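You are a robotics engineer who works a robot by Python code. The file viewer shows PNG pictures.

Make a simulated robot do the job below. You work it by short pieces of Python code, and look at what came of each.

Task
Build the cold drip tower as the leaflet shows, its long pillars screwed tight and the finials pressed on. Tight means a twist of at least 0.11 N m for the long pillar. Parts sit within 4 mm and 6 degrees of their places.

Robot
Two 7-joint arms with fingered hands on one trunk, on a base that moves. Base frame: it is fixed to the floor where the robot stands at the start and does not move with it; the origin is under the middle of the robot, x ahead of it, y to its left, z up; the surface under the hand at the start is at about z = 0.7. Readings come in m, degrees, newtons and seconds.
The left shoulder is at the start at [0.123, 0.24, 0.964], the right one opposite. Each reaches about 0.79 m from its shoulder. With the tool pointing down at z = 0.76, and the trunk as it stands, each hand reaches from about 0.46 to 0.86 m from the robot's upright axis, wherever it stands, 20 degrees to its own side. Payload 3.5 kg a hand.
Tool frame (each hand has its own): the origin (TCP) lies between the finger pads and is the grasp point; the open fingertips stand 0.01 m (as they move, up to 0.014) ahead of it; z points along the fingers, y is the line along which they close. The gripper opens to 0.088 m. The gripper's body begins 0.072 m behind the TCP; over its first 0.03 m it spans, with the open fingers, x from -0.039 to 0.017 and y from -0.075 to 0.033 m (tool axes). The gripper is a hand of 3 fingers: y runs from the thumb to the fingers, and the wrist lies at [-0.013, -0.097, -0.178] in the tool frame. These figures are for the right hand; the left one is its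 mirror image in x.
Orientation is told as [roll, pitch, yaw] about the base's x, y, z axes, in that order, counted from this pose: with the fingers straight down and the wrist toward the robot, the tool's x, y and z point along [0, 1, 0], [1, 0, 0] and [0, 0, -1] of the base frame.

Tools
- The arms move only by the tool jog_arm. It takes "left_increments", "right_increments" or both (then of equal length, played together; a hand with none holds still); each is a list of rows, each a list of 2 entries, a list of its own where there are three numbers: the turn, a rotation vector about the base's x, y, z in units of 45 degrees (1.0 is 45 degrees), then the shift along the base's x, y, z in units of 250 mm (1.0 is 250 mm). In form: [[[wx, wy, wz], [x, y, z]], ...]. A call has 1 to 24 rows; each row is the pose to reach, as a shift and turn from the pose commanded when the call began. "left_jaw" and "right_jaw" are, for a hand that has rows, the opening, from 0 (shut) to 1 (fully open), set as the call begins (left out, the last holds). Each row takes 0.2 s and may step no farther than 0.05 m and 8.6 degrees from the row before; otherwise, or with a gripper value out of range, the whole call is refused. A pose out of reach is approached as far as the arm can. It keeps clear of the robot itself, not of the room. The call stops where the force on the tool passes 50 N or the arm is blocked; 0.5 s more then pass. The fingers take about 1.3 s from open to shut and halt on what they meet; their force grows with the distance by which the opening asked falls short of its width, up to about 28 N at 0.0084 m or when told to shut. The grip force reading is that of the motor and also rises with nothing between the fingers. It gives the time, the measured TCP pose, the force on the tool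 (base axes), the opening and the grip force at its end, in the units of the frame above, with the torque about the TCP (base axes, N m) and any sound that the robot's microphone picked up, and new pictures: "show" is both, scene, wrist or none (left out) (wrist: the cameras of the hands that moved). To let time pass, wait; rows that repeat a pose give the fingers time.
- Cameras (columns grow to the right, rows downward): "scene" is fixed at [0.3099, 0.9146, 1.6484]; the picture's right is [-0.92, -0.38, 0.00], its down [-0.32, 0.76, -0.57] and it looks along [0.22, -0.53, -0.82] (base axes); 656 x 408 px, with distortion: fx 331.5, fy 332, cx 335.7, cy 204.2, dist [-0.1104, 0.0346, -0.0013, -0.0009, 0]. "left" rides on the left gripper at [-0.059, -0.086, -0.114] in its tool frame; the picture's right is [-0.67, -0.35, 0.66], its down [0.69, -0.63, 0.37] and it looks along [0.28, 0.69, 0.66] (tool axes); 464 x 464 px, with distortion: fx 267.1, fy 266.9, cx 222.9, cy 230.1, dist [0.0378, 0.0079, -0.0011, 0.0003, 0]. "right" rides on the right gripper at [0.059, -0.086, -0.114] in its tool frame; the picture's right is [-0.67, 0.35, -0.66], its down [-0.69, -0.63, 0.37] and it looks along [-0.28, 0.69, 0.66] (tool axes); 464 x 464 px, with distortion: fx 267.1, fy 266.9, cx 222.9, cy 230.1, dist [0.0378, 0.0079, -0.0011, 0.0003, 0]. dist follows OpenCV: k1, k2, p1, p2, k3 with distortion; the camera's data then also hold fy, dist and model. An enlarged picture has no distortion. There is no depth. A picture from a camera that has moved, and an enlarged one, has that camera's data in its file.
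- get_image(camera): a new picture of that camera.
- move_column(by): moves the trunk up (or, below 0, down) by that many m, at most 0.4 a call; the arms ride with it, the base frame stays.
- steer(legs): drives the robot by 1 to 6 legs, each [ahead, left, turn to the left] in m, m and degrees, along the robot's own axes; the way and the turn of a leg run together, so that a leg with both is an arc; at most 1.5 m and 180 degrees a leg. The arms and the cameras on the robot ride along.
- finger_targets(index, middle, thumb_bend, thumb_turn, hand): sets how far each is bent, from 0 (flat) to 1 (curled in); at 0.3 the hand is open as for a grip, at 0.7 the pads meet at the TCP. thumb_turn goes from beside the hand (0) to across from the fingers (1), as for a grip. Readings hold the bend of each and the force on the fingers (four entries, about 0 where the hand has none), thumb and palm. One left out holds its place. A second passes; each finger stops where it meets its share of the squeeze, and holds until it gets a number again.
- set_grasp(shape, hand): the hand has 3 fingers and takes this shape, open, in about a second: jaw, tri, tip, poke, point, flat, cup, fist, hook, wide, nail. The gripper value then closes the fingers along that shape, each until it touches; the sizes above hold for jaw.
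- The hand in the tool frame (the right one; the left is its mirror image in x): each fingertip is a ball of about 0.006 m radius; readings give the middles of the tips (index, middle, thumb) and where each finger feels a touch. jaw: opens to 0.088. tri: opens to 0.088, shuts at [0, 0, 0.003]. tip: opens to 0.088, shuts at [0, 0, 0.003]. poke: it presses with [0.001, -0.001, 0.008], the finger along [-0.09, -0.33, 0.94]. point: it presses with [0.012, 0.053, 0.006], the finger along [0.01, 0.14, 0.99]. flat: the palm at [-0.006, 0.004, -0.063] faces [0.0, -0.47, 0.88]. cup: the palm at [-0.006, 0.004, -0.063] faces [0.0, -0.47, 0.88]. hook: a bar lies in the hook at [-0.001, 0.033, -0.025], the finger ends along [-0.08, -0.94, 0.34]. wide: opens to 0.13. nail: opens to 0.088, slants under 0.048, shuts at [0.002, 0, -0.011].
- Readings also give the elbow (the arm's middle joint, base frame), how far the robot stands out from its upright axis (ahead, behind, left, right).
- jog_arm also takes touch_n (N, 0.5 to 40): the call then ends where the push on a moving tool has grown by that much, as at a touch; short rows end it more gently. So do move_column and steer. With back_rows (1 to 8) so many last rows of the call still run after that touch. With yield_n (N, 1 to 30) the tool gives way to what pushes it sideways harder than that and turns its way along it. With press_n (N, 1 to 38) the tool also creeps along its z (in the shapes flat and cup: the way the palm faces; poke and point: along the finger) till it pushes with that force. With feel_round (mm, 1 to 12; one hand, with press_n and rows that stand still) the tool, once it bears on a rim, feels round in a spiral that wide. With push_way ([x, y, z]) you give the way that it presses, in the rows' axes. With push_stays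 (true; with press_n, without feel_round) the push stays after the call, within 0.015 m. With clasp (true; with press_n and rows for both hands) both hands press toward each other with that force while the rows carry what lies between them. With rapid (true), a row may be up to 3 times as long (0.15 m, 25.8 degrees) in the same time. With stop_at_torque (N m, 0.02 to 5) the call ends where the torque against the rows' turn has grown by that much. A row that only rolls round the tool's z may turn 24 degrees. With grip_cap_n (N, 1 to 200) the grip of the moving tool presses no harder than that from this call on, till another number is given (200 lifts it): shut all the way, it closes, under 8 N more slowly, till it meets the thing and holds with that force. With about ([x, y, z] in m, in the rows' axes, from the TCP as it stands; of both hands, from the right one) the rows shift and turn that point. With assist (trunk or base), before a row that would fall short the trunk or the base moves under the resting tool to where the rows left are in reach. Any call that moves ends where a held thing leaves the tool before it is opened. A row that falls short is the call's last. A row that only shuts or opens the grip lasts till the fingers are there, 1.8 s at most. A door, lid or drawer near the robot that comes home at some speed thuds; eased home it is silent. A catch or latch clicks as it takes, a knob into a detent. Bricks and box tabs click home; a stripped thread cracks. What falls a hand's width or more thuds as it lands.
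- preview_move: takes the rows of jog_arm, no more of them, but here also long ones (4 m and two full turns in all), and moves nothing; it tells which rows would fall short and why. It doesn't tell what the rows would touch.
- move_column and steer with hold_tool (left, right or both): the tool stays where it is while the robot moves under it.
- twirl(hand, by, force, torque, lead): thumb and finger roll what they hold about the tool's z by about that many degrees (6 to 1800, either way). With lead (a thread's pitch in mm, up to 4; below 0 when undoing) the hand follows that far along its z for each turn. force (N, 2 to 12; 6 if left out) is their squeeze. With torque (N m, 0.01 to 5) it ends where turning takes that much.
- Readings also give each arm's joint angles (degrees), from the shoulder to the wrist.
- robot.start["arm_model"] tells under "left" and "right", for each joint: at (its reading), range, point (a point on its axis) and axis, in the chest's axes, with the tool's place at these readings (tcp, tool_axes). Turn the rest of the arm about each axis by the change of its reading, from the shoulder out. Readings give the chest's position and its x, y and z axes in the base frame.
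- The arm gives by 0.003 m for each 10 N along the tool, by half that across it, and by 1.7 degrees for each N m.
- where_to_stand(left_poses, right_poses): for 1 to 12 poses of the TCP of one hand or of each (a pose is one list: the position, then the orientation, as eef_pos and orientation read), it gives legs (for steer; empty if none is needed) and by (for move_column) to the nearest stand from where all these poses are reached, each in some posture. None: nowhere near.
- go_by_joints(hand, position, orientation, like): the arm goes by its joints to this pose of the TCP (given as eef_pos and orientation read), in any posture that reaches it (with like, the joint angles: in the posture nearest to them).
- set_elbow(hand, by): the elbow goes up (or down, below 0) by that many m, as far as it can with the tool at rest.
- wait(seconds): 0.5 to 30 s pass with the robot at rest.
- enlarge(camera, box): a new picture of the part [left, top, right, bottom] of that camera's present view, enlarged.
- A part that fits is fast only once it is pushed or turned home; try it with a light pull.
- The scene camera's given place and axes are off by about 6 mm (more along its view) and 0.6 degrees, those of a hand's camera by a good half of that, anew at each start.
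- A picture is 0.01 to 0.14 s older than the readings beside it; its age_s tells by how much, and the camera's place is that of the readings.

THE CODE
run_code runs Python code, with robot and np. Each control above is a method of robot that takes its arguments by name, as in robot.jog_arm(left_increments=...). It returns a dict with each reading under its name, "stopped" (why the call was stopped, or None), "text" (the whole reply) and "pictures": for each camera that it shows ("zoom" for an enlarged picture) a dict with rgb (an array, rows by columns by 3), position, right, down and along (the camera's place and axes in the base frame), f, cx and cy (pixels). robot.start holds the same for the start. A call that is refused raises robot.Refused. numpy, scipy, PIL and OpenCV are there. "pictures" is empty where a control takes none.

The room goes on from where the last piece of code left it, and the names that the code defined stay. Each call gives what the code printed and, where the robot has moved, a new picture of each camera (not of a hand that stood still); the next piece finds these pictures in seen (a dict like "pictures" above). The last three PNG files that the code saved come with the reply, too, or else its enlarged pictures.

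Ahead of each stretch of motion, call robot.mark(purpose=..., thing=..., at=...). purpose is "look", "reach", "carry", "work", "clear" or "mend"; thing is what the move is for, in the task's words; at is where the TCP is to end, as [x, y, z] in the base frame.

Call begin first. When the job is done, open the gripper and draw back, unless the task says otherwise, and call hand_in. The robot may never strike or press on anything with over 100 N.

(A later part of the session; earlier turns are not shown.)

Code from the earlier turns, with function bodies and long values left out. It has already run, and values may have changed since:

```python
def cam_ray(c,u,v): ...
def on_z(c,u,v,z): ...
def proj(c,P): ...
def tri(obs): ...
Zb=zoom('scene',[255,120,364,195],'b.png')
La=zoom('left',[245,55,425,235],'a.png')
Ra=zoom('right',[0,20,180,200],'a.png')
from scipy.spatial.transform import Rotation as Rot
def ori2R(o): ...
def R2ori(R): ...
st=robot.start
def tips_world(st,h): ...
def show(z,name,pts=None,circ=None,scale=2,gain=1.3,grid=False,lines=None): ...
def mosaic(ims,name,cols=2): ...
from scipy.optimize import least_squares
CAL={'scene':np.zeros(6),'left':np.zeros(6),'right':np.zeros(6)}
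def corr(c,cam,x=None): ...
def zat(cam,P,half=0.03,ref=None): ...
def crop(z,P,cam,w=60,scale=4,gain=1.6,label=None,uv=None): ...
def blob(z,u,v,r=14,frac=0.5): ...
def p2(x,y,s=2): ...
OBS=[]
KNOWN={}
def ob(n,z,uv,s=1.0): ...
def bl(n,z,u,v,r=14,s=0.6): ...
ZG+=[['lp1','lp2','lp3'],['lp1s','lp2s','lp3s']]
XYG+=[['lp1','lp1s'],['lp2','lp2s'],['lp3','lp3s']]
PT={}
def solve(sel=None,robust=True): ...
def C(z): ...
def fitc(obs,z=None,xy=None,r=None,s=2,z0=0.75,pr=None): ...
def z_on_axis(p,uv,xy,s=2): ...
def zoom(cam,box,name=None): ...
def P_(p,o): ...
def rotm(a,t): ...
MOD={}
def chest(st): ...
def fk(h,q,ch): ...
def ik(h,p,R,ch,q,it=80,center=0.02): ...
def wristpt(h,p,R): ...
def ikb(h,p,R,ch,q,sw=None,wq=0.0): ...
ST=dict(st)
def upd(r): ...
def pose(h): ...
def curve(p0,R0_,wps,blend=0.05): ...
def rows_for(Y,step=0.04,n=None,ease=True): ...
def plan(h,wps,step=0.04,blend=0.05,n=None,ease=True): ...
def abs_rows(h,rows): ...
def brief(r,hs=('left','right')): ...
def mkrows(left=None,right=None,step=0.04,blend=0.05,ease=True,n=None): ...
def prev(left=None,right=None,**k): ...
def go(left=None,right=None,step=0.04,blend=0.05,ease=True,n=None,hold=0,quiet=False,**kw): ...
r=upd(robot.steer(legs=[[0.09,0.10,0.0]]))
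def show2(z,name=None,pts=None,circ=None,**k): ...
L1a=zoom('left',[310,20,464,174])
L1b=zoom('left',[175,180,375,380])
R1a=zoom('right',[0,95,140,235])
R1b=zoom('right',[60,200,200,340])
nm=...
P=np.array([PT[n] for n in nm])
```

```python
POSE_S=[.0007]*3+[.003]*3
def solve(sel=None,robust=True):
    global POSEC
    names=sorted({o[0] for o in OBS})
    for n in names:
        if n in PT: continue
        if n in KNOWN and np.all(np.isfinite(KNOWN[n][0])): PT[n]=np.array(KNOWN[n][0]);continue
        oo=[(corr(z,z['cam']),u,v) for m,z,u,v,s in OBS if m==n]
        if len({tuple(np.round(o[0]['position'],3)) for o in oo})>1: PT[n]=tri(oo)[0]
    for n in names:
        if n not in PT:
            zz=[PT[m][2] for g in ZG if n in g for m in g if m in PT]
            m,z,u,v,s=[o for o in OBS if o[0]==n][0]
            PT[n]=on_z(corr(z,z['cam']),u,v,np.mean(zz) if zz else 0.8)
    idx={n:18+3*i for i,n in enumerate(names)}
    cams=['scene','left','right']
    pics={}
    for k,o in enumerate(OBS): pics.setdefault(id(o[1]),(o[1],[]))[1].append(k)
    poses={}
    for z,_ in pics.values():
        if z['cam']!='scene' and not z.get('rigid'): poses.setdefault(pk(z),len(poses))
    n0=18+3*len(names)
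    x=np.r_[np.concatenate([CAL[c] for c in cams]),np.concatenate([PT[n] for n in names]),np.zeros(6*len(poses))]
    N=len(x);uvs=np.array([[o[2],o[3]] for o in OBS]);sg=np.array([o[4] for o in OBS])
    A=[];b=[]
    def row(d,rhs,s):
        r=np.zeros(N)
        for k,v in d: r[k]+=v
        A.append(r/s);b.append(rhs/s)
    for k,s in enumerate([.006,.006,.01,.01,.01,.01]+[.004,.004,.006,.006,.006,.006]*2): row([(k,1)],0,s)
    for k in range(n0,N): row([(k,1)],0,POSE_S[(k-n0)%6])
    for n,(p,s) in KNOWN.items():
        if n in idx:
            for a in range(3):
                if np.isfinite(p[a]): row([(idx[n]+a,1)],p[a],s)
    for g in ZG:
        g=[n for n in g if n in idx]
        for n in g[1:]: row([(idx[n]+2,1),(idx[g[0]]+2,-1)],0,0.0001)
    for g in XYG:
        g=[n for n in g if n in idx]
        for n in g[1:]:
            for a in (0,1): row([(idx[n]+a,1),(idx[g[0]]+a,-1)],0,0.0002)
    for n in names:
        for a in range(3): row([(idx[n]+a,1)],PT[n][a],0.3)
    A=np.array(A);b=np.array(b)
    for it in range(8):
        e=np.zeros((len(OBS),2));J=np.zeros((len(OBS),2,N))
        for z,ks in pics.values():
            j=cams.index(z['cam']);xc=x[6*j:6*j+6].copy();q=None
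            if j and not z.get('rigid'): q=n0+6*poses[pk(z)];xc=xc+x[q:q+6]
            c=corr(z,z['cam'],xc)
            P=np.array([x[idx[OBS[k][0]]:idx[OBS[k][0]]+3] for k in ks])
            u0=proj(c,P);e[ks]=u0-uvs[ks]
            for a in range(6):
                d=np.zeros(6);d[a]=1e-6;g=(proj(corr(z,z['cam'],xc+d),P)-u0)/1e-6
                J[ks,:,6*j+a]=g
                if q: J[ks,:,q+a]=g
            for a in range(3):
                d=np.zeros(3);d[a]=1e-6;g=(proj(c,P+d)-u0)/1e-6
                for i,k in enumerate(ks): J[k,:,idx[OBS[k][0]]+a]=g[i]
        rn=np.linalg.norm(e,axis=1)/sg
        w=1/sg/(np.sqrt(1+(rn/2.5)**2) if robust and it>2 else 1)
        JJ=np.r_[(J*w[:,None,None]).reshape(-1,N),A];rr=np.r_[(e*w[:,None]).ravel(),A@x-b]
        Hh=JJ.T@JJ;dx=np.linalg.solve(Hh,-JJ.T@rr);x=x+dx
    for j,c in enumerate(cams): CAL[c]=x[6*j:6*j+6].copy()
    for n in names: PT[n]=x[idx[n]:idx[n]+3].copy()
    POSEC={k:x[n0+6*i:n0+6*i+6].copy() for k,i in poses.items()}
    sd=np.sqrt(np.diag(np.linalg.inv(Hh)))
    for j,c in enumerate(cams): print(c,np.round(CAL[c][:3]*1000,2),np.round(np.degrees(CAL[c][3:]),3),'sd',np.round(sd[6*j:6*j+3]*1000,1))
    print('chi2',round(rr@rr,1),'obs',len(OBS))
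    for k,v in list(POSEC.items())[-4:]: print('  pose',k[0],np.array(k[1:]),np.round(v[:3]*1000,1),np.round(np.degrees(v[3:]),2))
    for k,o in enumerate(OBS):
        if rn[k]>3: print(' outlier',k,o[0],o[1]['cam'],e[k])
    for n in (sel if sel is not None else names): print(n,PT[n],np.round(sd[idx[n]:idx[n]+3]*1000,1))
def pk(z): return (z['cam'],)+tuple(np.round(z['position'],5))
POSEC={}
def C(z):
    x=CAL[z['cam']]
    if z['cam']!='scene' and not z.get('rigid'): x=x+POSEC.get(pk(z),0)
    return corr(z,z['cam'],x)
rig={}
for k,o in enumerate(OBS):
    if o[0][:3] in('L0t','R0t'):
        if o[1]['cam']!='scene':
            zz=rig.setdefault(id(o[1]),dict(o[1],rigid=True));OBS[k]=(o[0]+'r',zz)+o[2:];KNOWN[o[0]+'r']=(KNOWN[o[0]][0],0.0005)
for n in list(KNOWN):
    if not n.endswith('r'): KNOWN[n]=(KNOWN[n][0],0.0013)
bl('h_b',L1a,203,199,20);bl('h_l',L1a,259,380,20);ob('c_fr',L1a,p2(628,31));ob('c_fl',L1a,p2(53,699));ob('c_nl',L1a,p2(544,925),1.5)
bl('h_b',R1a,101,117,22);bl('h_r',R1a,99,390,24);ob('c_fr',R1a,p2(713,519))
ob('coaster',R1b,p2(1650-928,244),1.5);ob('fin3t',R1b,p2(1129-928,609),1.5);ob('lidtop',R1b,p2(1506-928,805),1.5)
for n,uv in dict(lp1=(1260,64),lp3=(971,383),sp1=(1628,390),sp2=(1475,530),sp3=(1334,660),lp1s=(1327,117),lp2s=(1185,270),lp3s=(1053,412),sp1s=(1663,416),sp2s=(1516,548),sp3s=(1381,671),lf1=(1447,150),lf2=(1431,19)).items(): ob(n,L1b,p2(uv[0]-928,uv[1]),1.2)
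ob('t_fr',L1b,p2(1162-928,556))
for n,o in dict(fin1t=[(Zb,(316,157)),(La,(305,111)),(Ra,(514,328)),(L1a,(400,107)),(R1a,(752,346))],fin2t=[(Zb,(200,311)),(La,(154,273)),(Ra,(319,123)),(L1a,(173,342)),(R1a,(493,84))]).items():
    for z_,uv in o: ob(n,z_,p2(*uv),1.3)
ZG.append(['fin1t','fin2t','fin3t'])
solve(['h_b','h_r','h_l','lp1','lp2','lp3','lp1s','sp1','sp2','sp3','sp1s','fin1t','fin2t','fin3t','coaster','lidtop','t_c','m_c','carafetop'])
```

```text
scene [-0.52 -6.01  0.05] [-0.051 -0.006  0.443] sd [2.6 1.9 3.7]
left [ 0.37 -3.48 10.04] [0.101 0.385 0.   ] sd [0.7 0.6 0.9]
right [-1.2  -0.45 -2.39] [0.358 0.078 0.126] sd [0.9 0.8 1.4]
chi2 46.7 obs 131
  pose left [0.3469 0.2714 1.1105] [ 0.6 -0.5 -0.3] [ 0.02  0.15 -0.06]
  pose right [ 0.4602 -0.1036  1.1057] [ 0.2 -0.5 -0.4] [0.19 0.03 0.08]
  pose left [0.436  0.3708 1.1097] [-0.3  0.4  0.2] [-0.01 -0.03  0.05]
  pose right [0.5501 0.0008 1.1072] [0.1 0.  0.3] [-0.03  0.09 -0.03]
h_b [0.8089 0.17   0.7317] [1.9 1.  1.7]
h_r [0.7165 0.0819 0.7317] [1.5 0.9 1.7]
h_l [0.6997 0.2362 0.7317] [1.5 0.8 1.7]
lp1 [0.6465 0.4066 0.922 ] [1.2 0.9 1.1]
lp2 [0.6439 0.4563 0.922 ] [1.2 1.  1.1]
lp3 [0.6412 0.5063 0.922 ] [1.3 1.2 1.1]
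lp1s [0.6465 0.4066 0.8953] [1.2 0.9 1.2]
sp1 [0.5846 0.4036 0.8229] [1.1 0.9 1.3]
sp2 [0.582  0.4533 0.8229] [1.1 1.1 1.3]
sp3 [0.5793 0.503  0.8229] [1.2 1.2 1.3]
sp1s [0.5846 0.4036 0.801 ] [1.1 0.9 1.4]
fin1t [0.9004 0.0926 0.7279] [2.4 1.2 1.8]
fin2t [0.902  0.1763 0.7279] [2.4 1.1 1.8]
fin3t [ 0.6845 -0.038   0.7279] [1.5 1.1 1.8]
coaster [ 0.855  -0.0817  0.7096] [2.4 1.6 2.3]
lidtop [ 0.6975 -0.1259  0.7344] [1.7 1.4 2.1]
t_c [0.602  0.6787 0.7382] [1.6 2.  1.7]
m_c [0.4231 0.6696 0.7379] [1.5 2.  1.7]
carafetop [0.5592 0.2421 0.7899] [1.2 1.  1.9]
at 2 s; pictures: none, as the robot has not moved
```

```python
def seg_cyl(a,b,xy,r,z1,z0=0.7):
    t=np.linspace(0,1,25)[:,None];P=a+(b-a)*t
    dr=np.maximum(np.hypot(P[:,0]-xy[0],P[:,1]-xy[1])-r,0);dz=np.maximum(np.maximum(P[:,2]-z1,z0-P[:,2]),0)
    return np.hypot(dr,dz).min()
OBST={'lp1':((.6465,.407),.011,.922),'lp2':((.644,.456),.011,.922),'lp3':((.641,.506),.011,.922),'sp1':((.585,.404),.011,.823),'sp2':((.582,.453),.011,.823),'sp3':((.579,.503),.011,.823),
'carafe':((.559,.242),.04,.793),'globe':((.652,-.257),.049,.834),'glass':((.461,-.24),.03,.768),'valve':((.553,-.082),.03,.762),'sieve':((.424,.194),.021,.754),'base':((.755,.165),.12,.735),'table':((1.36,.2),1.0,.702)}
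def armclear(h,wps,q=None,verbose=True,**k):
    ch=chest(ST);q=np.radians(ST[h+'_joint angles']) if q is None else q
    rows=abs_rows(h,plan(h,wps,**k));best={}
    sx=1 if h=='right' else -1
    for p,R in rows:
        q,e,ea,pts=ikb(h,p,R,ch,q,None,0.002)
        w=pts[5];palm=p+R@[0,-.035,-.09];cam=p+R@[sx*.059,-.086,-.114]
        for nm,a,b,r in [('upper',pts[1],pts[3],.055),('fore',pts[3],w,.052),('hand',w,palm,.042),('cam',cam,cam+R@[0,0,-.02],.027)]:
            for on,(xy,rr,z1) in OBST.items():
                d=seg_cyl(a,b,xy,rr,z1)-r
                if d<best.get((nm,on),9): best[(nm,on)]=d
    if verbose:
        print(h,'end q',np.round(np.degrees(q)),'elbow',pts[3].round(3),'err',round(e*1000,1),'close:',{k:round(v,3) for k,v in best.items() if v<0.04})
    return q
w=[([.70,.27,.975],[0,-6,-10]),([.885,.18,.785],[0,-12,-10])]
prev(left=w);armclear('left',w);armclear('left',w+[([.902,.176,.712],None)])
prev(left=w+[([.902,.176,.712],None)]);
```

```text
every row is in reach
left fingertips at the last pose, as now bent (base frame): [[0.93, 0.166, 0.796], [0.934, 0.179, 0.795], [0.835, 0.187, 0.776]]
left end q [-65. 146.  79.  94.  48. -27.  88.] elbow [0.428 0.522 1.045] err 146.9 close: {('fore', 'lp1'): np.float64(0.006), ('hand', 'lp1'): np.float64(0.018)}
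left end q [-65. 146.  72.  95.  35. -23. 100.] elbow [0.427 0.524 1.042] err 189.7 close: {('fore', 'lp1'): np.float64(-0.016), ('fore', 'lp2'): np.float64(0.023), ('hand', 'lp1'): np.float64(-0.003), ('hand', 'base'): np.float64(0.016)}
every row is in reach
left fingertips at the last pose, as now bent (base frame): [[0.947, 0.162, 0.723], [0.951, 0.175, 0.722], [0.852, 0.183, 0.703]]
at 2 s; pictures: scene
```

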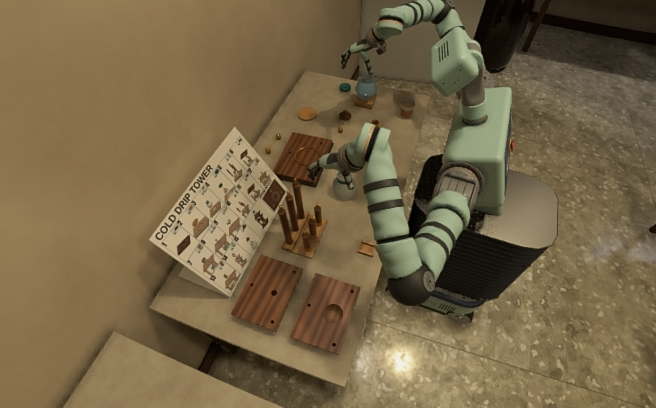

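```python
robot.mark(purpose='reach',thing='finial',at=[0.902,0.176,0.712])
r=go(left=[([.68,.285,.98],[0,-5,-10]),([.84,.195,.87],[0,-12,-10])],blend=0.08,left_jaw=0.42)
print(r['left_fingertips'],r['chest position'])
```

```text
t 6.0 stopped: None
  left [0.8376, 0.1943, 0.873] [0.2, -11.8, -10.2] F [0.4, 0.7, 0.1] M [-0.02, 0.02, 0.04] open 0.0357 gf 0.0
     q [88.5, 35.6, -32.4, 79.7, 63.5, -93.8, 62.5] elb [0.5183, 0.4065, 0.9065] ff [0.0, 0.1, 0.1, 0.0, 0.0, 0.0]
  > left joints allow a turn about the tool's z of: [80.0, -90.0]
[[-0.0054, 0.0244, 0.0032], [0.0103, 0.0244, 0.0035], [-0.0005, -0.0245, 0.004]] [0.1752, 0.1006, 0.9793]
at 6 s; pictures: scene, left
```

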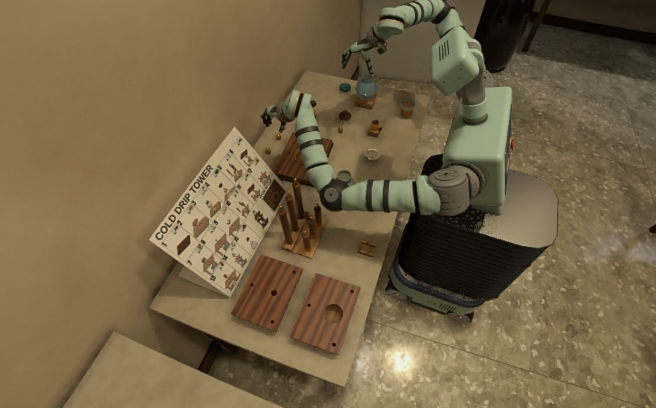

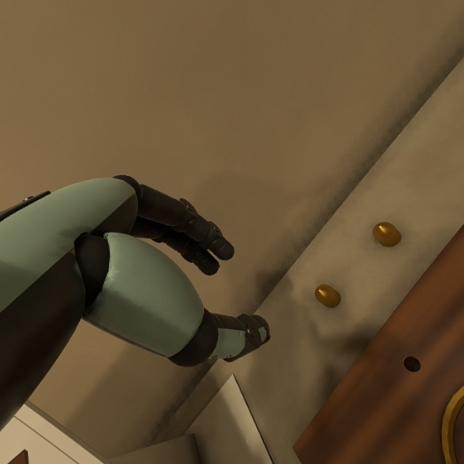

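```python
L2a=zoom('left',[295,200,464,390])
P=np.array([PT[n] for n in ['h_b','fin1t','fin2t','c_fr','c_fl']])
show2(L2a,'a.png',P,circ=[((*PT['fin2t'][:2],0.703),0.01),((*PT['fin1t'][:2],0.703),0.01)])
armclear('left',[([.902,.176,.76],None),([.902,.176,.712],None)])
armclear('left',[([.902,.176,.76],None),([.902,.176,.712],None),([.895,.176,.78],None),([.63,.115,.78],None),([.625,.115,.712],None)])
```

```text
left end q [ 87.  22. -41.  44.  47. -55.  44.] elbow [0.518 0.339 0.874] err 0.0 close: {('upper', 'sp1'): np.float64(0.035), ('fore', 'lp1'): np.float64(0.027), ('fore', 'sp1'): np.float64(0.036), ('fore', 'carafe'): np.float64(0.032), ('hand', 'base'): np.float64(0.016)}
left end q [  61.   28.  -48.  120.   44. -114.   98.] elbow [0.438 0.412 0.764] err 0.0 close: {('upper', 'sp1'): np.float64(0.022), ('upper', 'sp2'): np.float64(0.036), ('upper', 'table'): np.float64(0.007), ('fore', 'lp1'): np.float64(0.027), ('fore', 'sp1'): np.float64(0.018), ('fore', 'sp2'): np.float64(0.039), ('fore', 'carafe'): np.float64(0.004), ('fore', 'sieve'): np.float64(0.039), ('fore', 'table'): np.float64(0.01), ('hand', 'carafe'): np.float64(0.032), ('hand', 'base'): np.float64(0.03)}
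at 6 s; pictures: a.png
```

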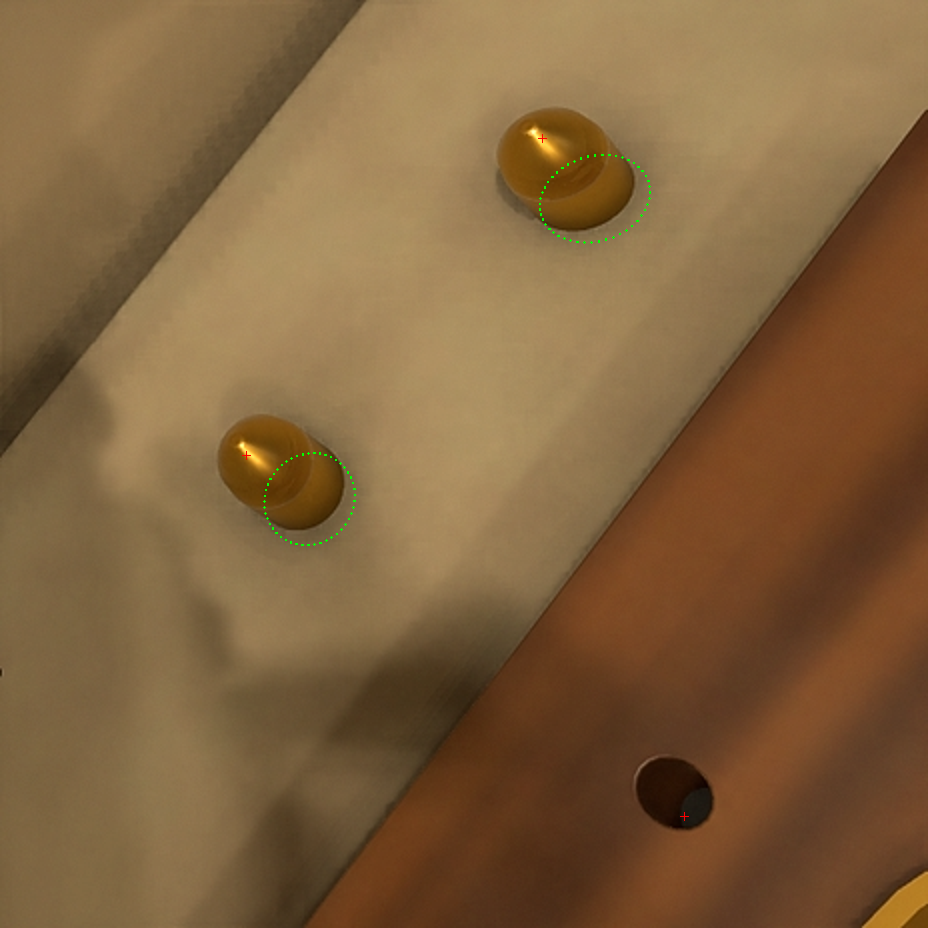

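```python
ob('h_b',L2a,p2(674,793),0.8);ob('fin1t',L2a,p2(531,129),1.5);ob('fin2t',L2a,p2(240,444),1.5)
SEL=['h_b','h_r','h_l','lp1','lp2','lp3','lp1s','sp1','sp1s','fin1t','fin2t','fin3t','coaster','t_c','m_c','carafetop']
solve(SEL)
f2=fitc([(L2a,[(344,485),(300,529),(330,517),(275,522)])],xy=PT['fin2t'],r=0.0097,z0=.7,pr='fin2 bottom')
fitc([(L2a,[(218,460),(262,415),(311,465),(268,509)])],xy=PT['fin2t'],z0=.715,pr='fin2 waist')
def ike(h,p,R,ez,q,ch=None):
    m=MOD[h];ch=ch or chest(ST);p=np.array(p,float)
    def f(q):
        P,T,pts,axs=fk(h,q,ch)
        return np.r_[P-p,0.2*Rot.from_matrix(T@R.T).as_rotvec(),0.1*(pts[3][2]-ez)]
    s=least_squares(f,np.clip(q,m['lo']+.03,m['hi']-.03),bounds=(m['lo']+.02,m['hi']-.02),max_nfev=80)
    P,T,pts,axs=fk(h,s.x,ch)
    return s.x,np.linalg.norm(P-p),pts
for n,p,o in [('here',[.84,.195,.87],[0,-12,-10]),('fin2',[.904,.176,.712],[0,-12,-10]),('spot',[.625,.115,.712],[0,-12,-10]),('spot',[.625,.115,.712],[0,-12,-35]),('carafe',[.559,.242,.78],[0,0,-30]),('carafe',[.559,.242,.78],[0,0,-60]),('lp1',[.646,.407,.88],[0,0,0])]:
    q=np.radians(ST['left_joint angles']);print(n,o)
    for ez in [.85,.92,.99,1.06]:
        q,e,pts=ike('left',p,ori2R(o),ez,q);print('   ',np.round(np.degrees(q)),pts[3].round(3),round(e*1000,1))
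```

```text
scene [ 0.64 -5.88 -3.05] [-0.072 -0.115  0.488] sd [2.4 1.9 2.9]
left [ 0.36 -3.39  9.83] [0.116 0.379 0.044] sd [0.7 0.6 0.9]
right [-1.56 -0.12 -1.69] [0.404 0.228 0.142] sd [0.8 0.8 1.3]
chi2 50.7 obs 134
  pose right [ 0.4602 -0.1036  1.1057] [ 0.3 -0.3 -0.4] [0.16 0.06 0.08]
  pose left [0.436  0.3708 1.1097] [-0.4  0.3  0.4] [-0.01 -0.1   0.01]
  pose right [0.5501 0.0008 1.1072] [0.2 0.1 0.4] [-0.03  0.13 -0.02]
  pose left [0.722  0.154  0.9661] [-0.   0.4 -0.3] [-0.04  0.08  0.1 ]
h_b [0.8112 0.1693 0.7303] [1.3 0.8 1.3]
h_r [0.7183 0.0811 0.7303] [1.1 0.7 1.3]
h_l [0.7014 0.2359 0.7303] [1.1 0.7 1.4]
lp1 [0.6475 0.4069 0.9218] [1.  0.8 1. ]
lp2 [0.6449 0.4569 0.9218] [1.1 0.9 1. ]
lp3 [0.6422 0.507  0.9218] [1.1 1.  1. ]
lp1s [0.6475 0.4069 0.895 ] [1.  0.8 1.1]
sp1 [0.5854 0.404  0.8222] [0.9 0.8 1.2]
sp1s [0.5854 0.404  0.8002] [0.9 0.8 1.3]
fin1t [0.9032 0.0919 0.7266] [1.7 0.9 1.5]
fin2t [0.9047 0.1758 0.7266] [1.7 0.9 1.5]
fin3t [ 0.6862 -0.0391  0.7266] [1.1 0.9 1.5]
coaster [ 0.8575 -0.0832  0.7081] [1.8 1.3 2. ]
t_c [0.603  0.6802 0.7372] [1.4 1.7 1.6]
m_c [0.4234 0.671  0.7368] [1.4 1.7 1.6]
carafetop [0.5601 0.2419 0.7889] [1.1 1.  1.7]
fin2 bottom [0.9047 0.1758 0.7025 0.0097] rms mm 0.11
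fin2 waist [0.9047 0.1758 0.7173 0.0104] rms mm 0.30
here [0, -12, -10]
    [  82.   16.   -6.   78.   45. -103.   47.] [0.508 0.333 0.85 ] 0.0
    [ 91.  39. -39.  78.  65. -88.  63.] [0.519 0.416 0.92 ] 0.0
    [104.  48. -65.  79.  74. -73.  70.] [0.518 0.439 0.99 ] 0.0
    [120.  51. -93.  79.  81. -56.  75.] [0.511 0.432 1.06 ] 0.0
fin2 [0, -12, -10]
    [ 83.  13. -15.  42.  31. -59.  32.] [0.507 0.31  0.85 ] 0.0
    [ 98.  28. -75.  43.  65. -44.  55.] [0.531 0.35  0.92 ] 0.0
    [ 116.   23. -133.   43.  102.  -19.   60.] [0.536 0.309 0.99 ] 0.0
    [ 120.   20. -146.   43.  116.  -13.   55.] [0.534 0.292 1.   ] 1.1
spot [0, -12, -10]
    [  78.   40.  -67.  121.   52. -108.  116.] [0.489 0.437 0.85 ] 0.0
    [  93.   43.  -84.  121.   54. -100.  127.] [0.514 0.432 0.92 ] 0.0
    [ 109.   43. -101.  121.   55.  -91.  138.] [0.528 0.408 0.99 ] 0.0
    [ 125.   37. -118.  120.   54.  -80.  150.] [0.527 0.36  1.06 ] 0.0
spot [0, -12, -35]
    [ 73.  48. -61. 121.  49. -76.  77.] [0.466 0.482 0.85 ] 0.0
    [ 88.  53. -79. 121.  45. -67.  90.] [0.492 0.481 0.92 ] 0.0
    [ 106.   53. -100.  121.   39.  -59.  106.] [0.509 0.46  0.99 ] 0.0
    [ 124.   47. -121.  121.   29.  -52.  126.] [0.517 0.413 1.06 ] 0.0
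carafe [0, 0, -30]
    [  56.   60.  -27.  139.   86. -105.   77.] [0.401 0.555 0.85 ] 0.0
    [ 68.  72. -43. 140.  82. -89.  79.] [0.407 0.576 0.92 ] 0.0
    [ 87.  80. -66. 141.  76. -74.  82.] [0.412 0.578 0.99 ] 0.0
    [ 116.   82. -100.  141.   68.  -60.   88.] [0.417 0.562 1.06 ] 0.0
carafe [0, 0, -60]
    [ 53.  61. -22. 131. 101. -91.  33.] [0.39  0.564 0.85 ] 0.0
    [ 64.  74. -37. 132.  98. -73.  30.] [0.393 0.586 0.92 ] 0.0
    [ 83.  83. -63. 133.  95. -55.  28.] [0.397 0.589 0.99 ] 0.0
    [ 115.   85. -101.  133.   91.  -38.   27.] [0.402 0.573 1.06 ] 0.0
lp1 [0, 0, 0]
    [  56.   56.    5.  120.  107. -141.   88.] [0.403 0.554 0.85 ] 0.0
    [  56.   74.   -6.  120.  102. -114.   81.] [0.372 0.599 0.92 ] 0.0
    [ 64.  89. -23. 120. 100. -94.  78.] [0.349 0.614 0.99 ] 0.0
    [103. 100. -71. 122.  98. -75.  75.] [0.332 0.608 1.06 ] 0.0
at 6 s; pictures: none, as the robot has not moved
```

```python
ZT=0.7017
w=[([.898,.175,.76],[0,-7,-10]),([.903,.1745,.7165],None)]
prev(left=w)
robot.mark(purpose='reach',thing='finial',at=[0.903,0.1745,0.7165])
r=upd(robot.set_elbow(hand='left',by=0.06));brief(r,['left'])
armclear('left',w)
r=go(left=[([.898,.175,.77],[0,-7,-10]),([.903,.1745,.742],None)],step=0.035)
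```

```text
every row is in reach
left fingertips at the last pose, as now bent (base frame): [[0.927, 0.165, 0.716], [0.93, 0.179, 0.715], [0.88, 0.178, 0.71]]
t 6.9 stopped: None
  left [0.8376, 0.194, 0.8731] [0.4, -11.9, -10.1] F [0.6, -0.2, -0.1] M [-0.01, 0.04, -0.02] open 0.0357 gf 0.1
     q [98.5, 45.9, -53.7, 80.5, 71.9, -81.5, 69.2] elb [0.5189, 0.4384, 0.9644] ff [0.1, 0.0, 0.0, 0.0, 0.1, 0.0]
left end q [ 96.  23. -58.  36.  65. -53.  43.] elbow [0.53  0.328 0.91 ] err 0.0 close: {('fore', 'lp1'): np.float64(0.025), ('hand', 'base'): np.float64(0.025)}
t 9.3 stopped: None
  left [0.9025, 0.1744, 0.7417] [-0.2, -7.2, -9.9] F [-0.3, 1.0, -0.2] M [0.01, 0.0, -0.01] open 0.0357 gf 0.1
     q [96.5, 26.1, -55.8, 42.0, 65.0, -59.1, 46.7] elb [0.5314, 0.3426, 0.9188] ff [0.0, 0.1, 0.0, 0.1, 0.0, 0.0]
  > left joints allow a turn about the tool's z of: [20.0, -30.0]
at 9 s; pictures: scene, left
```

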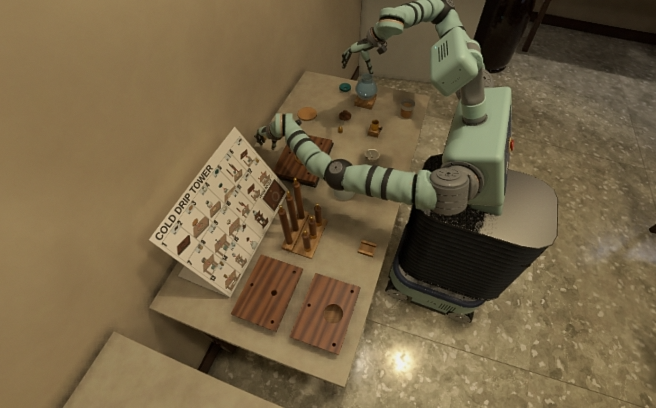

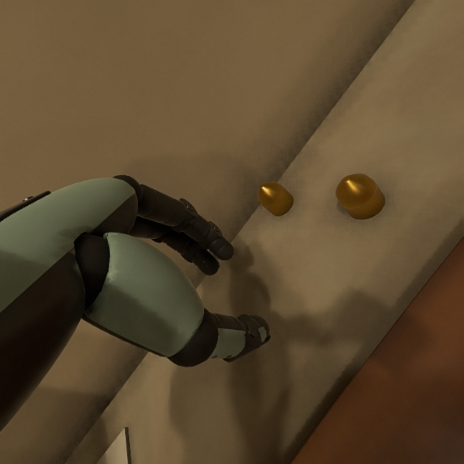

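```python
L3=robot.get_image(camera='left')['pictures']['left'];L3['cam']='left'
P=np.array([PT[n] for n in ['fin1t','fin2t']]+list(tips_world(ST,'left')))
show2(L3,'a.png',P,circ=[((*PT['fin2t'][:2],0.703),0.01),((*PT['fin1t'][:2],0.703),0.01)])
Z=zoom('scene',[235,100,335,165]);show2(Z,'b.png',P,circ=[((*PT['fin2t'][:2],0.703),0.01),((*PT['fin1t'][:2],0.703),0.01)])
print(proj(C(L3),P),L3['position'],L3['age_s'])
```

```text
[[352.21   178.9086]
 [247.1878 297.9169]
 [226.2837 253.1226]
 [209.1728 270.405 ]
 [258.4351 332.5404]] [0.7964 0.1346 0.8441] 0.02
at 9 s; pictures: a.png, b.png
```

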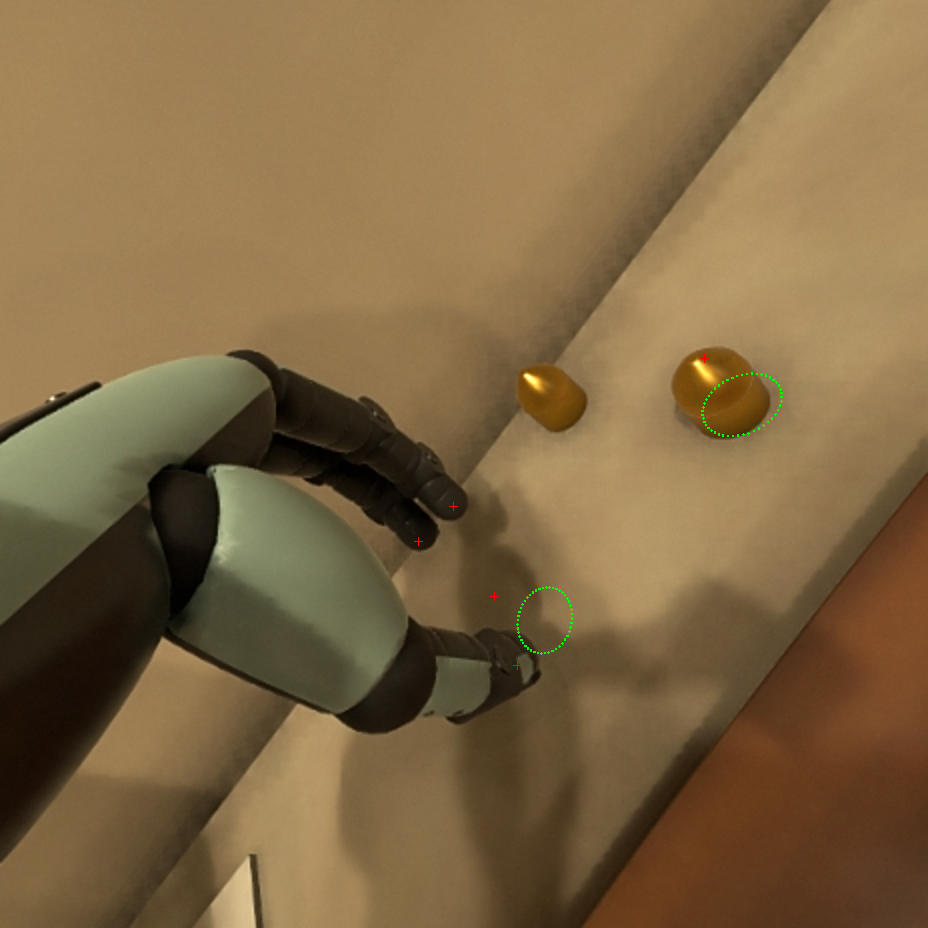

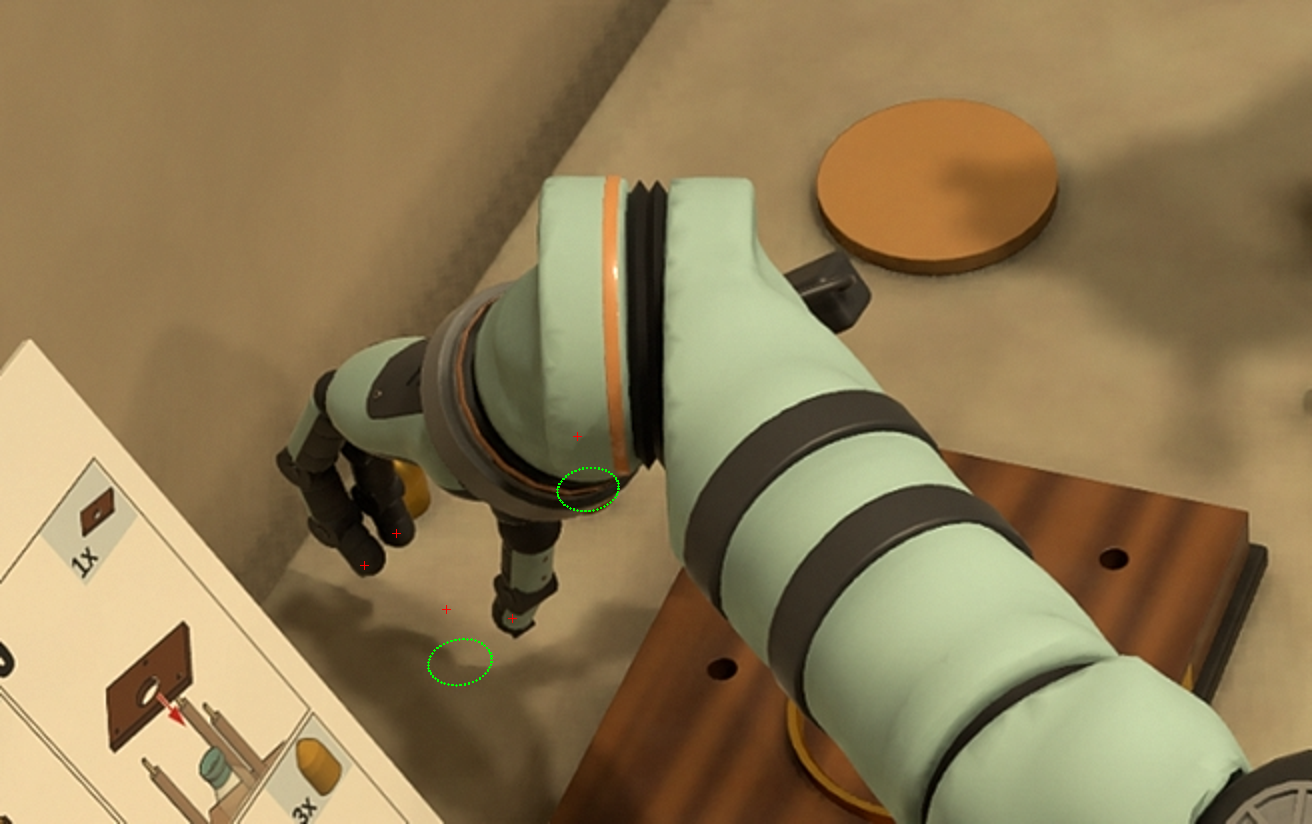

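```python
L3a=zoom('left',[245,135,395,285]);R2a=zoom('right',[60,90,190,220])
mosaic([show2(L3a,None,P,circ=[((*PT['fin1t'][:2],0.702),0.01)]),show2(R2a,None,np.array([PT['fin1t'],PT['c_fr']]),circ=[((*PT['fin1t'][:2],0.702),0.01)])],'a.png')
print(r['text'])
```

```text
time: 9.3
left_eef_pos: [0.9025, 0.1744, 0.7417]
left_orientation: [-0.2, -7.2, -9.9]
left_wrist_force: [-0.3, 1.0, -0.2]
left_moment: [0.01, 0.0, -0.01]
left_opening: 0.0357
left_gripper_force: 0.1
left_shape: jaw
left_bend: [0.53, 0.53, 0.54, 1.0]
left_finger forces: [0.0, 0.1, 0.0, 0.1, 0.0, 0.0]
left_fingertips: [[-0.0054, 0.0244, 0.0032], [0.0103, 0.0244, 0.0035], [-0.0005, -0.0245, 0.004]]
left_joint angles: [96.5, 26.1, -55.8, 42.0, 65.0, -59.1, 46.7]
left_elbow: [0.5314, 0.3426, 0.9188]
right_eef_pos: [0.6347, -0.0621, 0.992]
right_orientation: [0.0, 0.3, 0.0]
right_wrist_force: [0.8, 0.1, 0.2]
right_moment: [0.01, 0.02, -0.01]
right_opening: 0.0877
right_gripper_force: 0.0
right_shape: jaw
right_bend: [0.3, 0.3, 0.3, 0.97]
right_finger forces: [0.0, 0.0, 0.1, 0.0, 0.0, 0.0]
right_fingertips: [[0.0052, 0.0489, 0.0026], [-0.0097, 0.05, 0.0037], [-0.0004, -0.0502, 0.0013]]
right_joint angles: [132.8, 78.0, -76.7, 117.3, -125.1, 102.6, -141.9]
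right_elbow: [0.4147, -0.3338, 1.1184]
left joints allow a turn about the tool's z of: [20.0, -30.0]
trunk travel left (down, up): [-0.075, 0.38]
robot x, y, heading: [0.0886, 0.1028, 0.2]
stands out: [0.867, 0.26, 0.315, 0.497]
chest position: [0.1764, 0.0995, 0.9779]
chest axes: [[0.9272, 0.0018, -0.3744], [-0.0016, 1.0, 0.0006], [0.3744, 0.0001, 0.9273]]
at 9 s; pictures: a.png
```

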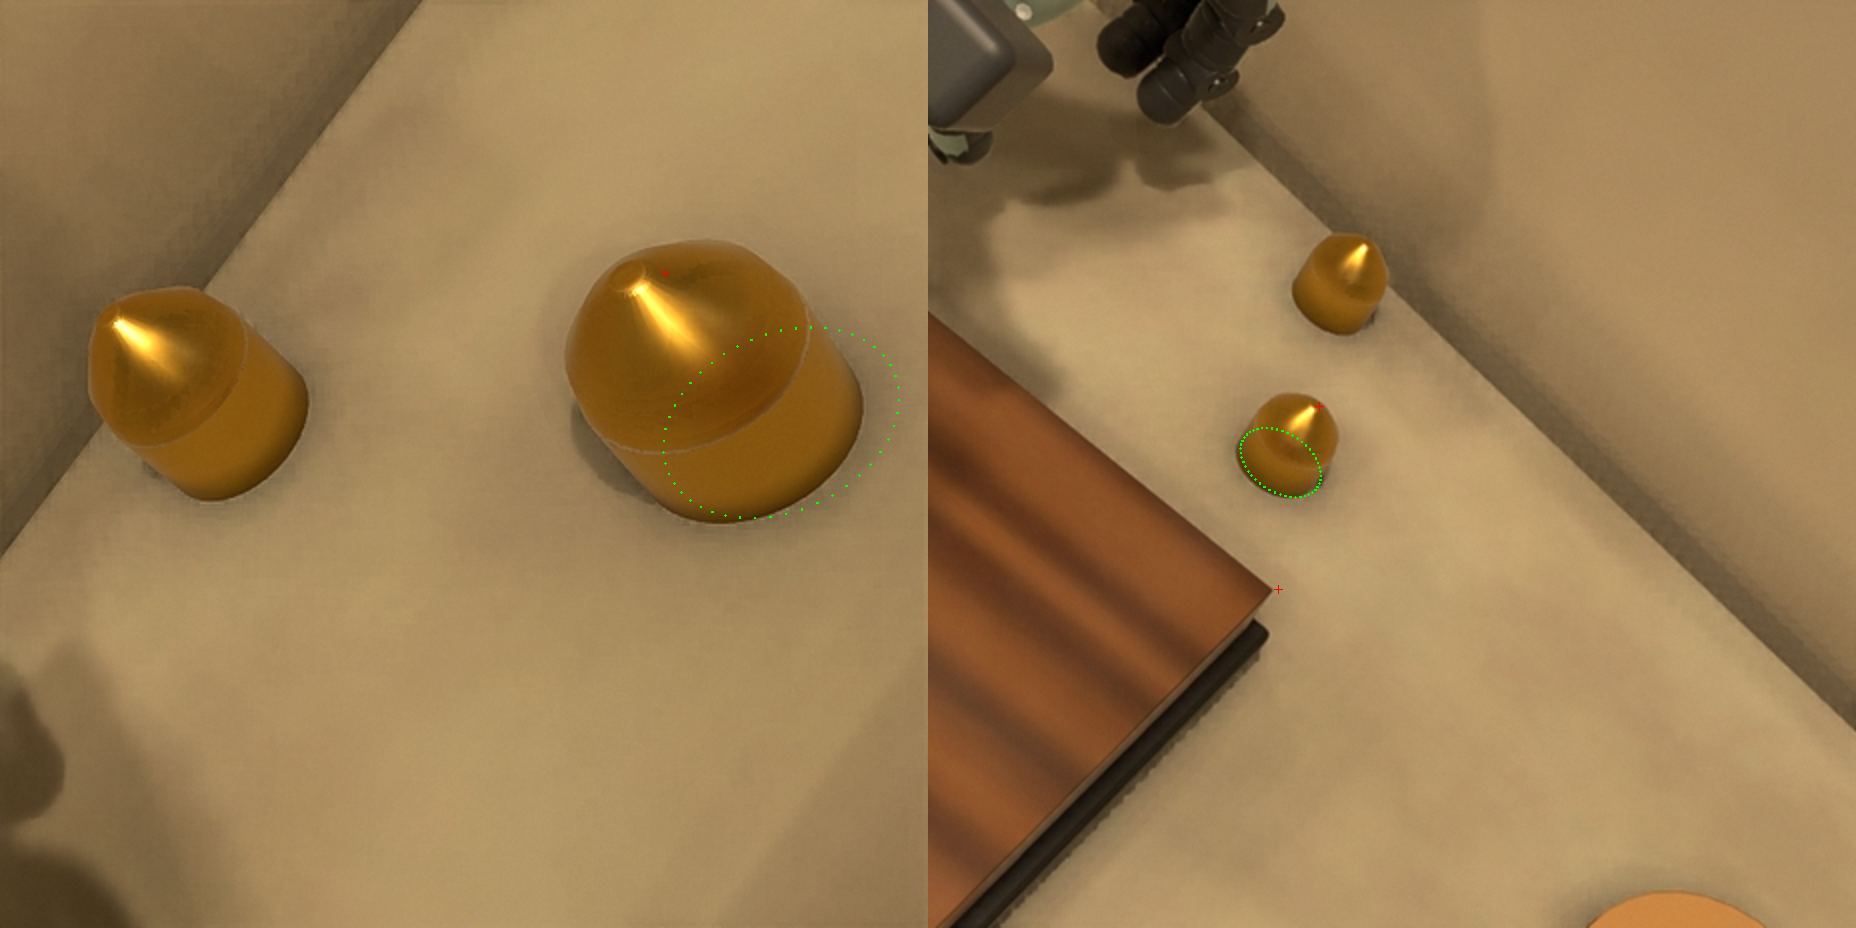

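```python
ob('fin1t',L3a,p2(631,276),2);ob('fin1t',R2a,p2(1315-928,406),1.5);ob('c_fr',R2a,p2(1272-928,590))
ob('fin2n',L3a,p2(111,314),2);ob('fin2n',R2a,p2(1366-928,245),1.5);ZG.append(['fin1t','fin2n'])
solve(SEL+['fin2n'])
f2=PT['fin2n']
for pit,yaw in [(-15,-15),(-20,-15),(-24,-15),(-28,-15),(-32,-15)]:
    print(pit,yaw);
    print(robot.preview_move(**mkrows(left=[([f2[0]-.02,f2[1]+.008,.765],[0,pit,yaw]),([f2[0],f2[1],.717],None)]))['text'])
for pit,yaw in [(-25,10),(-30,10),(-35,15)]:
    print('R',pit,yaw);
    print(robot.preview_move(**mkrows(right=[([f2[0]-.02,f2[1]+.008,.765],[0,pit,yaw]),([f2[0],f2[1],.717],None)]))['text'])
```

```text
scene [ 1.9  -6.03 -4.41] [-0.092 -0.199  0.487] sd [2.3 1.8 2.7]
left [ 0.77 -3.39  9.54] [0.118 0.269 0.039] sd [0.6 0.6 0.9]
right [-1.8   0.07 -1.61] [0.491 0.311 0.176] sd [0.8 0.8 1.3]
chi2 55.2 obs 139
  pose right [0.5501 0.0008 1.1072] [0.2 0.1 0.3] [-0.01  0.1  -0.03]
  pose left [0.722  0.154  0.9661] [-0.4  0.4 -0. ] [-0.02 -0.03  0.11]
  pose left [0.7964 0.1346 0.8441] [ 0.7 -0.  -0.3] [0.   0.13 0.01]
  pose right [ 0.5493 -0.0025  1.1062] [ 0.2 -0.1  0. ] [0.03 0.08 0.03]
h_b [0.8118 0.1698 0.7304] [1.1 0.7 1.3]
h_r [0.7189 0.0814 0.7304] [1.  0.7 1.3]
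h_l [0.7019 0.2364 0.7304] [1.  0.6 1.3]
lp1 [0.6476 0.4072 0.922 ] [1.  0.8 1. ]
lp2 [0.645  0.4572 0.922 ] [1.  0.9 1. ]
lp3 [0.6423 0.5075 0.922 ] [1.1 1.  1. ]
lp1s [0.6476 0.4072 0.8951] [1.  0.8 1.1]
sp1 [0.5856 0.4043 0.8222] [0.9 0.8 1.2]
sp1s [0.5856 0.4044 0.8002] [0.9 0.8 1.2]
fin1t [0.9043 0.0925 0.7268] [1.5 0.8 1.4]
fin2t [0.9055 0.1764 0.7268] [1.5 0.8 1.4]
fin3t [ 0.6867 -0.0388  0.7268] [1.1 0.9 1.4]
coaster [ 0.8584 -0.0828  0.7082] [1.7 1.2 2. ]
t_c [0.603  0.681  0.7374] [1.3 1.6 1.6]
m_c [0.4233 0.6716 0.7368] [1.3 1.7 1.5]
carafetop [0.5604 0.2421 0.7887] [1.  1.  1.7]
fin2n [0.9587 0.1183 0.7268] [2.  0.9 1.4]
-15 -15
left hand would fall short: row 3, 4, 5 (row 3: the arm is stretched; short by 0.027 m and 3.0 degrees; the last pose is in reach with the trunk moved by -0.05 m; with assist the robot looks for a place from which the rows are in reach)
left fingertips at the last pose, as now bent (base frame): [[0.982, 0.107, 0.72], [0.987, 0.12, 0.719], [0.937, 0.124, 0.708]]
-20 -15
left hand would fall short: row 4, 5, 6 (row 4: the arm is stretched; short by 0.017 m and 1.0 degrees; the last pose is in reach with the trunk moved by -0.05 m; with assist the robot looks for a place from which the rows are in reach)
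left fingertips at the last pose, as now bent (base frame): [[0.981, 0.107, 0.722], [0.986, 0.12, 0.722], [0.938, 0.124, 0.706]]
-24 -15
left hand would fall short: row 5, 6 (row 5: the arm is stretched; short by 0.021 m and 0.0 degrees; the last pose is in reach with the trunk moved by -0.05 m; with assist the robot looks for a place from which the rows are in reach)
left fingertips at the last pose, as now bent (base frame): [[0.981, 0.107, 0.724], [0.986, 0.121, 0.723], [0.939, 0.124, 0.704]]
-28 -15
left hand would fall short: row 6, 7 (row 6: the arm is stretched; short by 0.013 m and 0.0 degrees; the last pose is in reach with the trunk moved by -0.05 m; with assist the robot looks for a place from which the rows are in reach)
left fingertips at the last pose, as now bent (base frame): [[0.98, 0.108, 0.725], [0.985, 0.121, 0.725], [0.94, 0.124, 0.703]]
-32 -15
left hand would fall short: row 6, 7 (row 6: the arm is stretched; short by 0.004 m and 0.0 degrees; the last pose is in reach with the trunk moved by -0.05 m; with assist the robot looks for a place from which the rows are in reach)
left fingertips at the last pose, as now bent (base frame): [[0.98, 0.108, 0.727], [0.985, 0.121, 0.727], [0.941, 0.123, 0.701]]
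R -25 10
right hand would fall short: row 12, 13, 14 (row 12: the arm is stretched; short by 0.012 m and 1.0 degrees; no clear posture reaches the last pose from here; it does with the base 0.1 m ahead and 0.0 to the left; with assist the robot looks for a place from which the rows are in reach)
right fingertips at the last pose, as now bent (base frame): [[1.001, 0.132, 0.738], [1.005, 0.119, 0.737], [0.913, 0.112, 0.697]]
R -30 10
right hand would fall short: row 12, 13, 14 (row 12: the arm would meet the other arm; short by 0.025 m and 1.0 degrees; no clear posture reaches the last pose from here; it does with the base 0.1 m ahead and 0.0 to the left; with assist the robot looks for a place from which the rows are in reach)
right fingertips at the last pose, as now bent (base frame): [[0.999, 0.132, 0.742], [1.003, 0.119, 0.741], [0.915, 0.112, 0.693]]
R -35 15
right hand would fall short: row 13, 14 (row 13: the arm is stretched; short by 0.018 m and 0.0 degrees; the last pose is in reach with the trunk moved by -0.05 m; with assist the robot looks for a place from which the rows are in reach)
right fingertips at the last pose, as now bent (base frame): [[0.996, 0.135, 0.745], [1.001, 0.122, 0.745], [0.918, 0.109, 0.689]]
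at 9 s; pictures: scene
```

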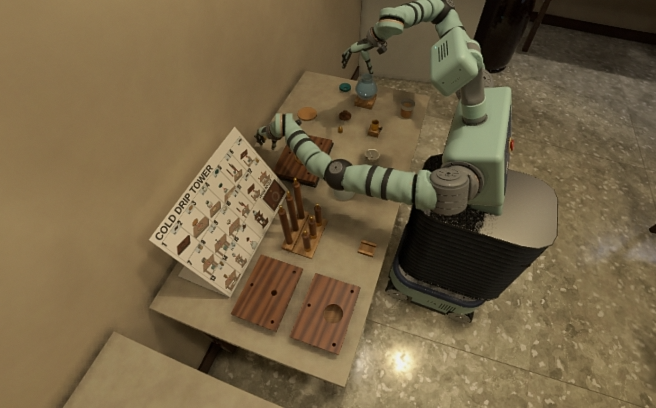

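```python
w=[([.925,.128,.80],[0,-16,-15])]
prev(left=w);armclear('left',w)
robot.mark(purpose='reach',thing='finial',at=[0.957,0.117,0.717])
r=go(left=w,step=0.035)
r=upd(robot.move_column(by=-0.045));brief(r);print(r['chest position'],r['chest axes'],r['stands out'],r['trunk travel left (down, up)'])
```

```text
every row is in reach
left fingertips at the last pose, as now bent (base frame): [[0.948, 0.117, 0.804], [0.953, 0.13, 0.803], [0.904, 0.134, 0.79]]
left end q [102.  21. -55.  35.  63. -50.  39.] elbow [0.535 0.307 0.941] err 0.0 close: {}
t 10.9 stopped: None
  left [0.9266, 0.1286, 0.8003] [0.2, -16.0, -15.3] F [-0.6, 0.2, -0.4] M [0.01, 0.03, 0.01] open 0.0357 gf 0.0
     q [102.0, 21.9, -54.6, 36.7, 62.0, -51.1, 40.2] elb [0.5303, 0.3142, 0.9415] ff [0.1, 0.0, 0.1, 0.0, 0.1, 0.0]
  > left joints allow a turn about the tool's z of: [10.0, -30.0]
t 12.1 stopped: None
  left [0.9247, 0.1282, 0.7583] [0.3, -16.0, -15.0] F [-0.3, 0.4, 0.6] M [0.01, -0.01, -0.01] open 0.0357 gf 0.1
     q [96.0, 19.5, -25.3, 53.5, 43.4, -70.5, 40.9] elb [0.5493, 0.3192, 0.827] ff [0.0, 0.1, 0.0, 0.0, 0.0, 0.0]
  right [0.6334, -0.0609, 0.9487] [0.3, 0.2, 0.0] F [-0.6, -0.2, -0.1] M [0.03, 0.0, 0.0] open 0.0877 gf 0.0
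     q [137.6, 80.1, -70.7, 120.2, -126.7, 110.7, -144.2] elb [0.44, -0.3365, 1.0589] ff [0.1, 0.0, 0.0, 0.0, 0.1, 0.1]
[0.2005, 0.1011, 0.9223] [[0.8885, 0.002, -0.4589], [-0.0018, 1.0, 0.0009], [0.4589, 0.0, 0.8885]] [0.883, 0.26, 0.3, 0.5] [-0.03, 0.425]
at 12 s; pictures: scene, right, left
```

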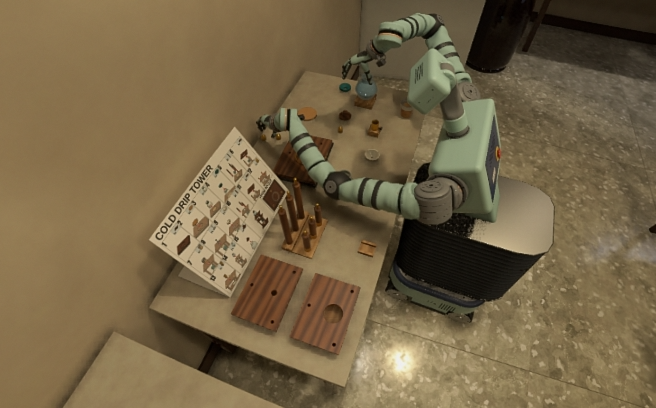

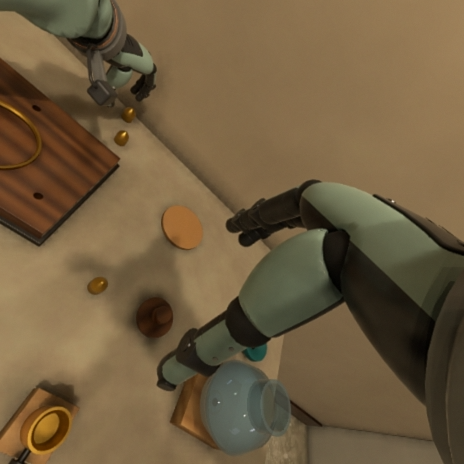

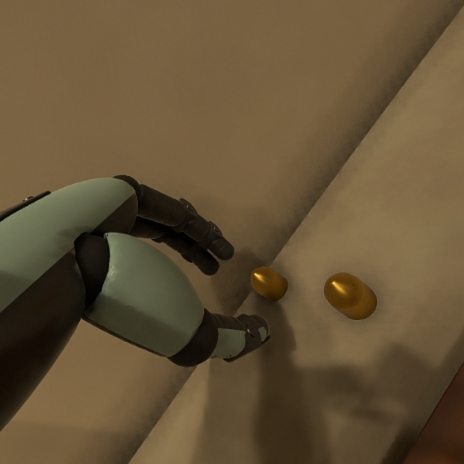

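```python
r=upd(robot.set_elbow(hand='left',by=0.10));brief(r,['left'])
L4a=zoom('left',[225,235,385,345])
Z=zoom('scene',[300,160,385,213])
show2(L4a,'a.png',np.array([PT['fin1t'],PT['fin2n']]),circ=[((*PT['fin2n'][:2],0.702),0.01)])
show2(Z,'b.png',None,circ=[((*PT['carafetop'][:2],0.702),0.04),((*PT['carafetop'][:2],0.79),0.025)])
for pit,yaw in [(-12,-15),(-15,-15),(-18,-15),(-21,-15)]:
    print(pit,yaw);
    print(robot.preview_move(**mkrows(left=[([f2[0]-.008,f2[1]+.002,.75],[0,pit,yaw]),([f2[0]-.002,f2[1],.717],None)]))['text'])
```

```text
t 13.5 stopped: None
  left [0.9269, 0.1274, 0.7556] [0.1, -16.3, -15.0] F [0.0, 0.0, -0.9] M [0.01, 0.0, 0.02] open 0.0357 gf 0.0
     q [115.6, 34.5, -83.4, 54.0, 72.5, -47.5, 60.1] elb [0.5642, 0.3535, 0.929] ff [0.0, 0.0, 0.0, 0.0, 0.0, 0.0]
-12 -15
left hand would fall short: row 2 (row 2: the arm is stretched; short by 0.018 m and 0.0 degrees; no clear posture reaches the last pose from here; it does with the base 0.1 m ahead and 0.0 to the left; with assist the robot looks for a place from which the rows are in reach)
left fingertips at the last pose, as now bent (base frame): [[0.978, 0.108, 0.718], [0.983, 0.121, 0.717], [0.933, 0.125, 0.708]]
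-15 -15
every row is in reach
left fingertips at the last pose, as now bent (base frame): [[0.978, 0.108, 0.719], [0.983, 0.121, 0.719], [0.933, 0.125, 0.707]]
-18 -15
every row is in reach
left fingertips at the last pose, as now bent (base frame): [[0.978, 0.108, 0.721], [0.982, 0.121, 0.72], [0.934, 0.125, 0.706]]
-21 -15
every row is in reach
left fingertips at the last pose, as now bent (base frame): [[0.977, 0.108, 0.722], [0.982, 0.121, 0.721], [0.934, 0.125, 0.705]]
at 14 s; pictures: scene, a.png, b.png
```

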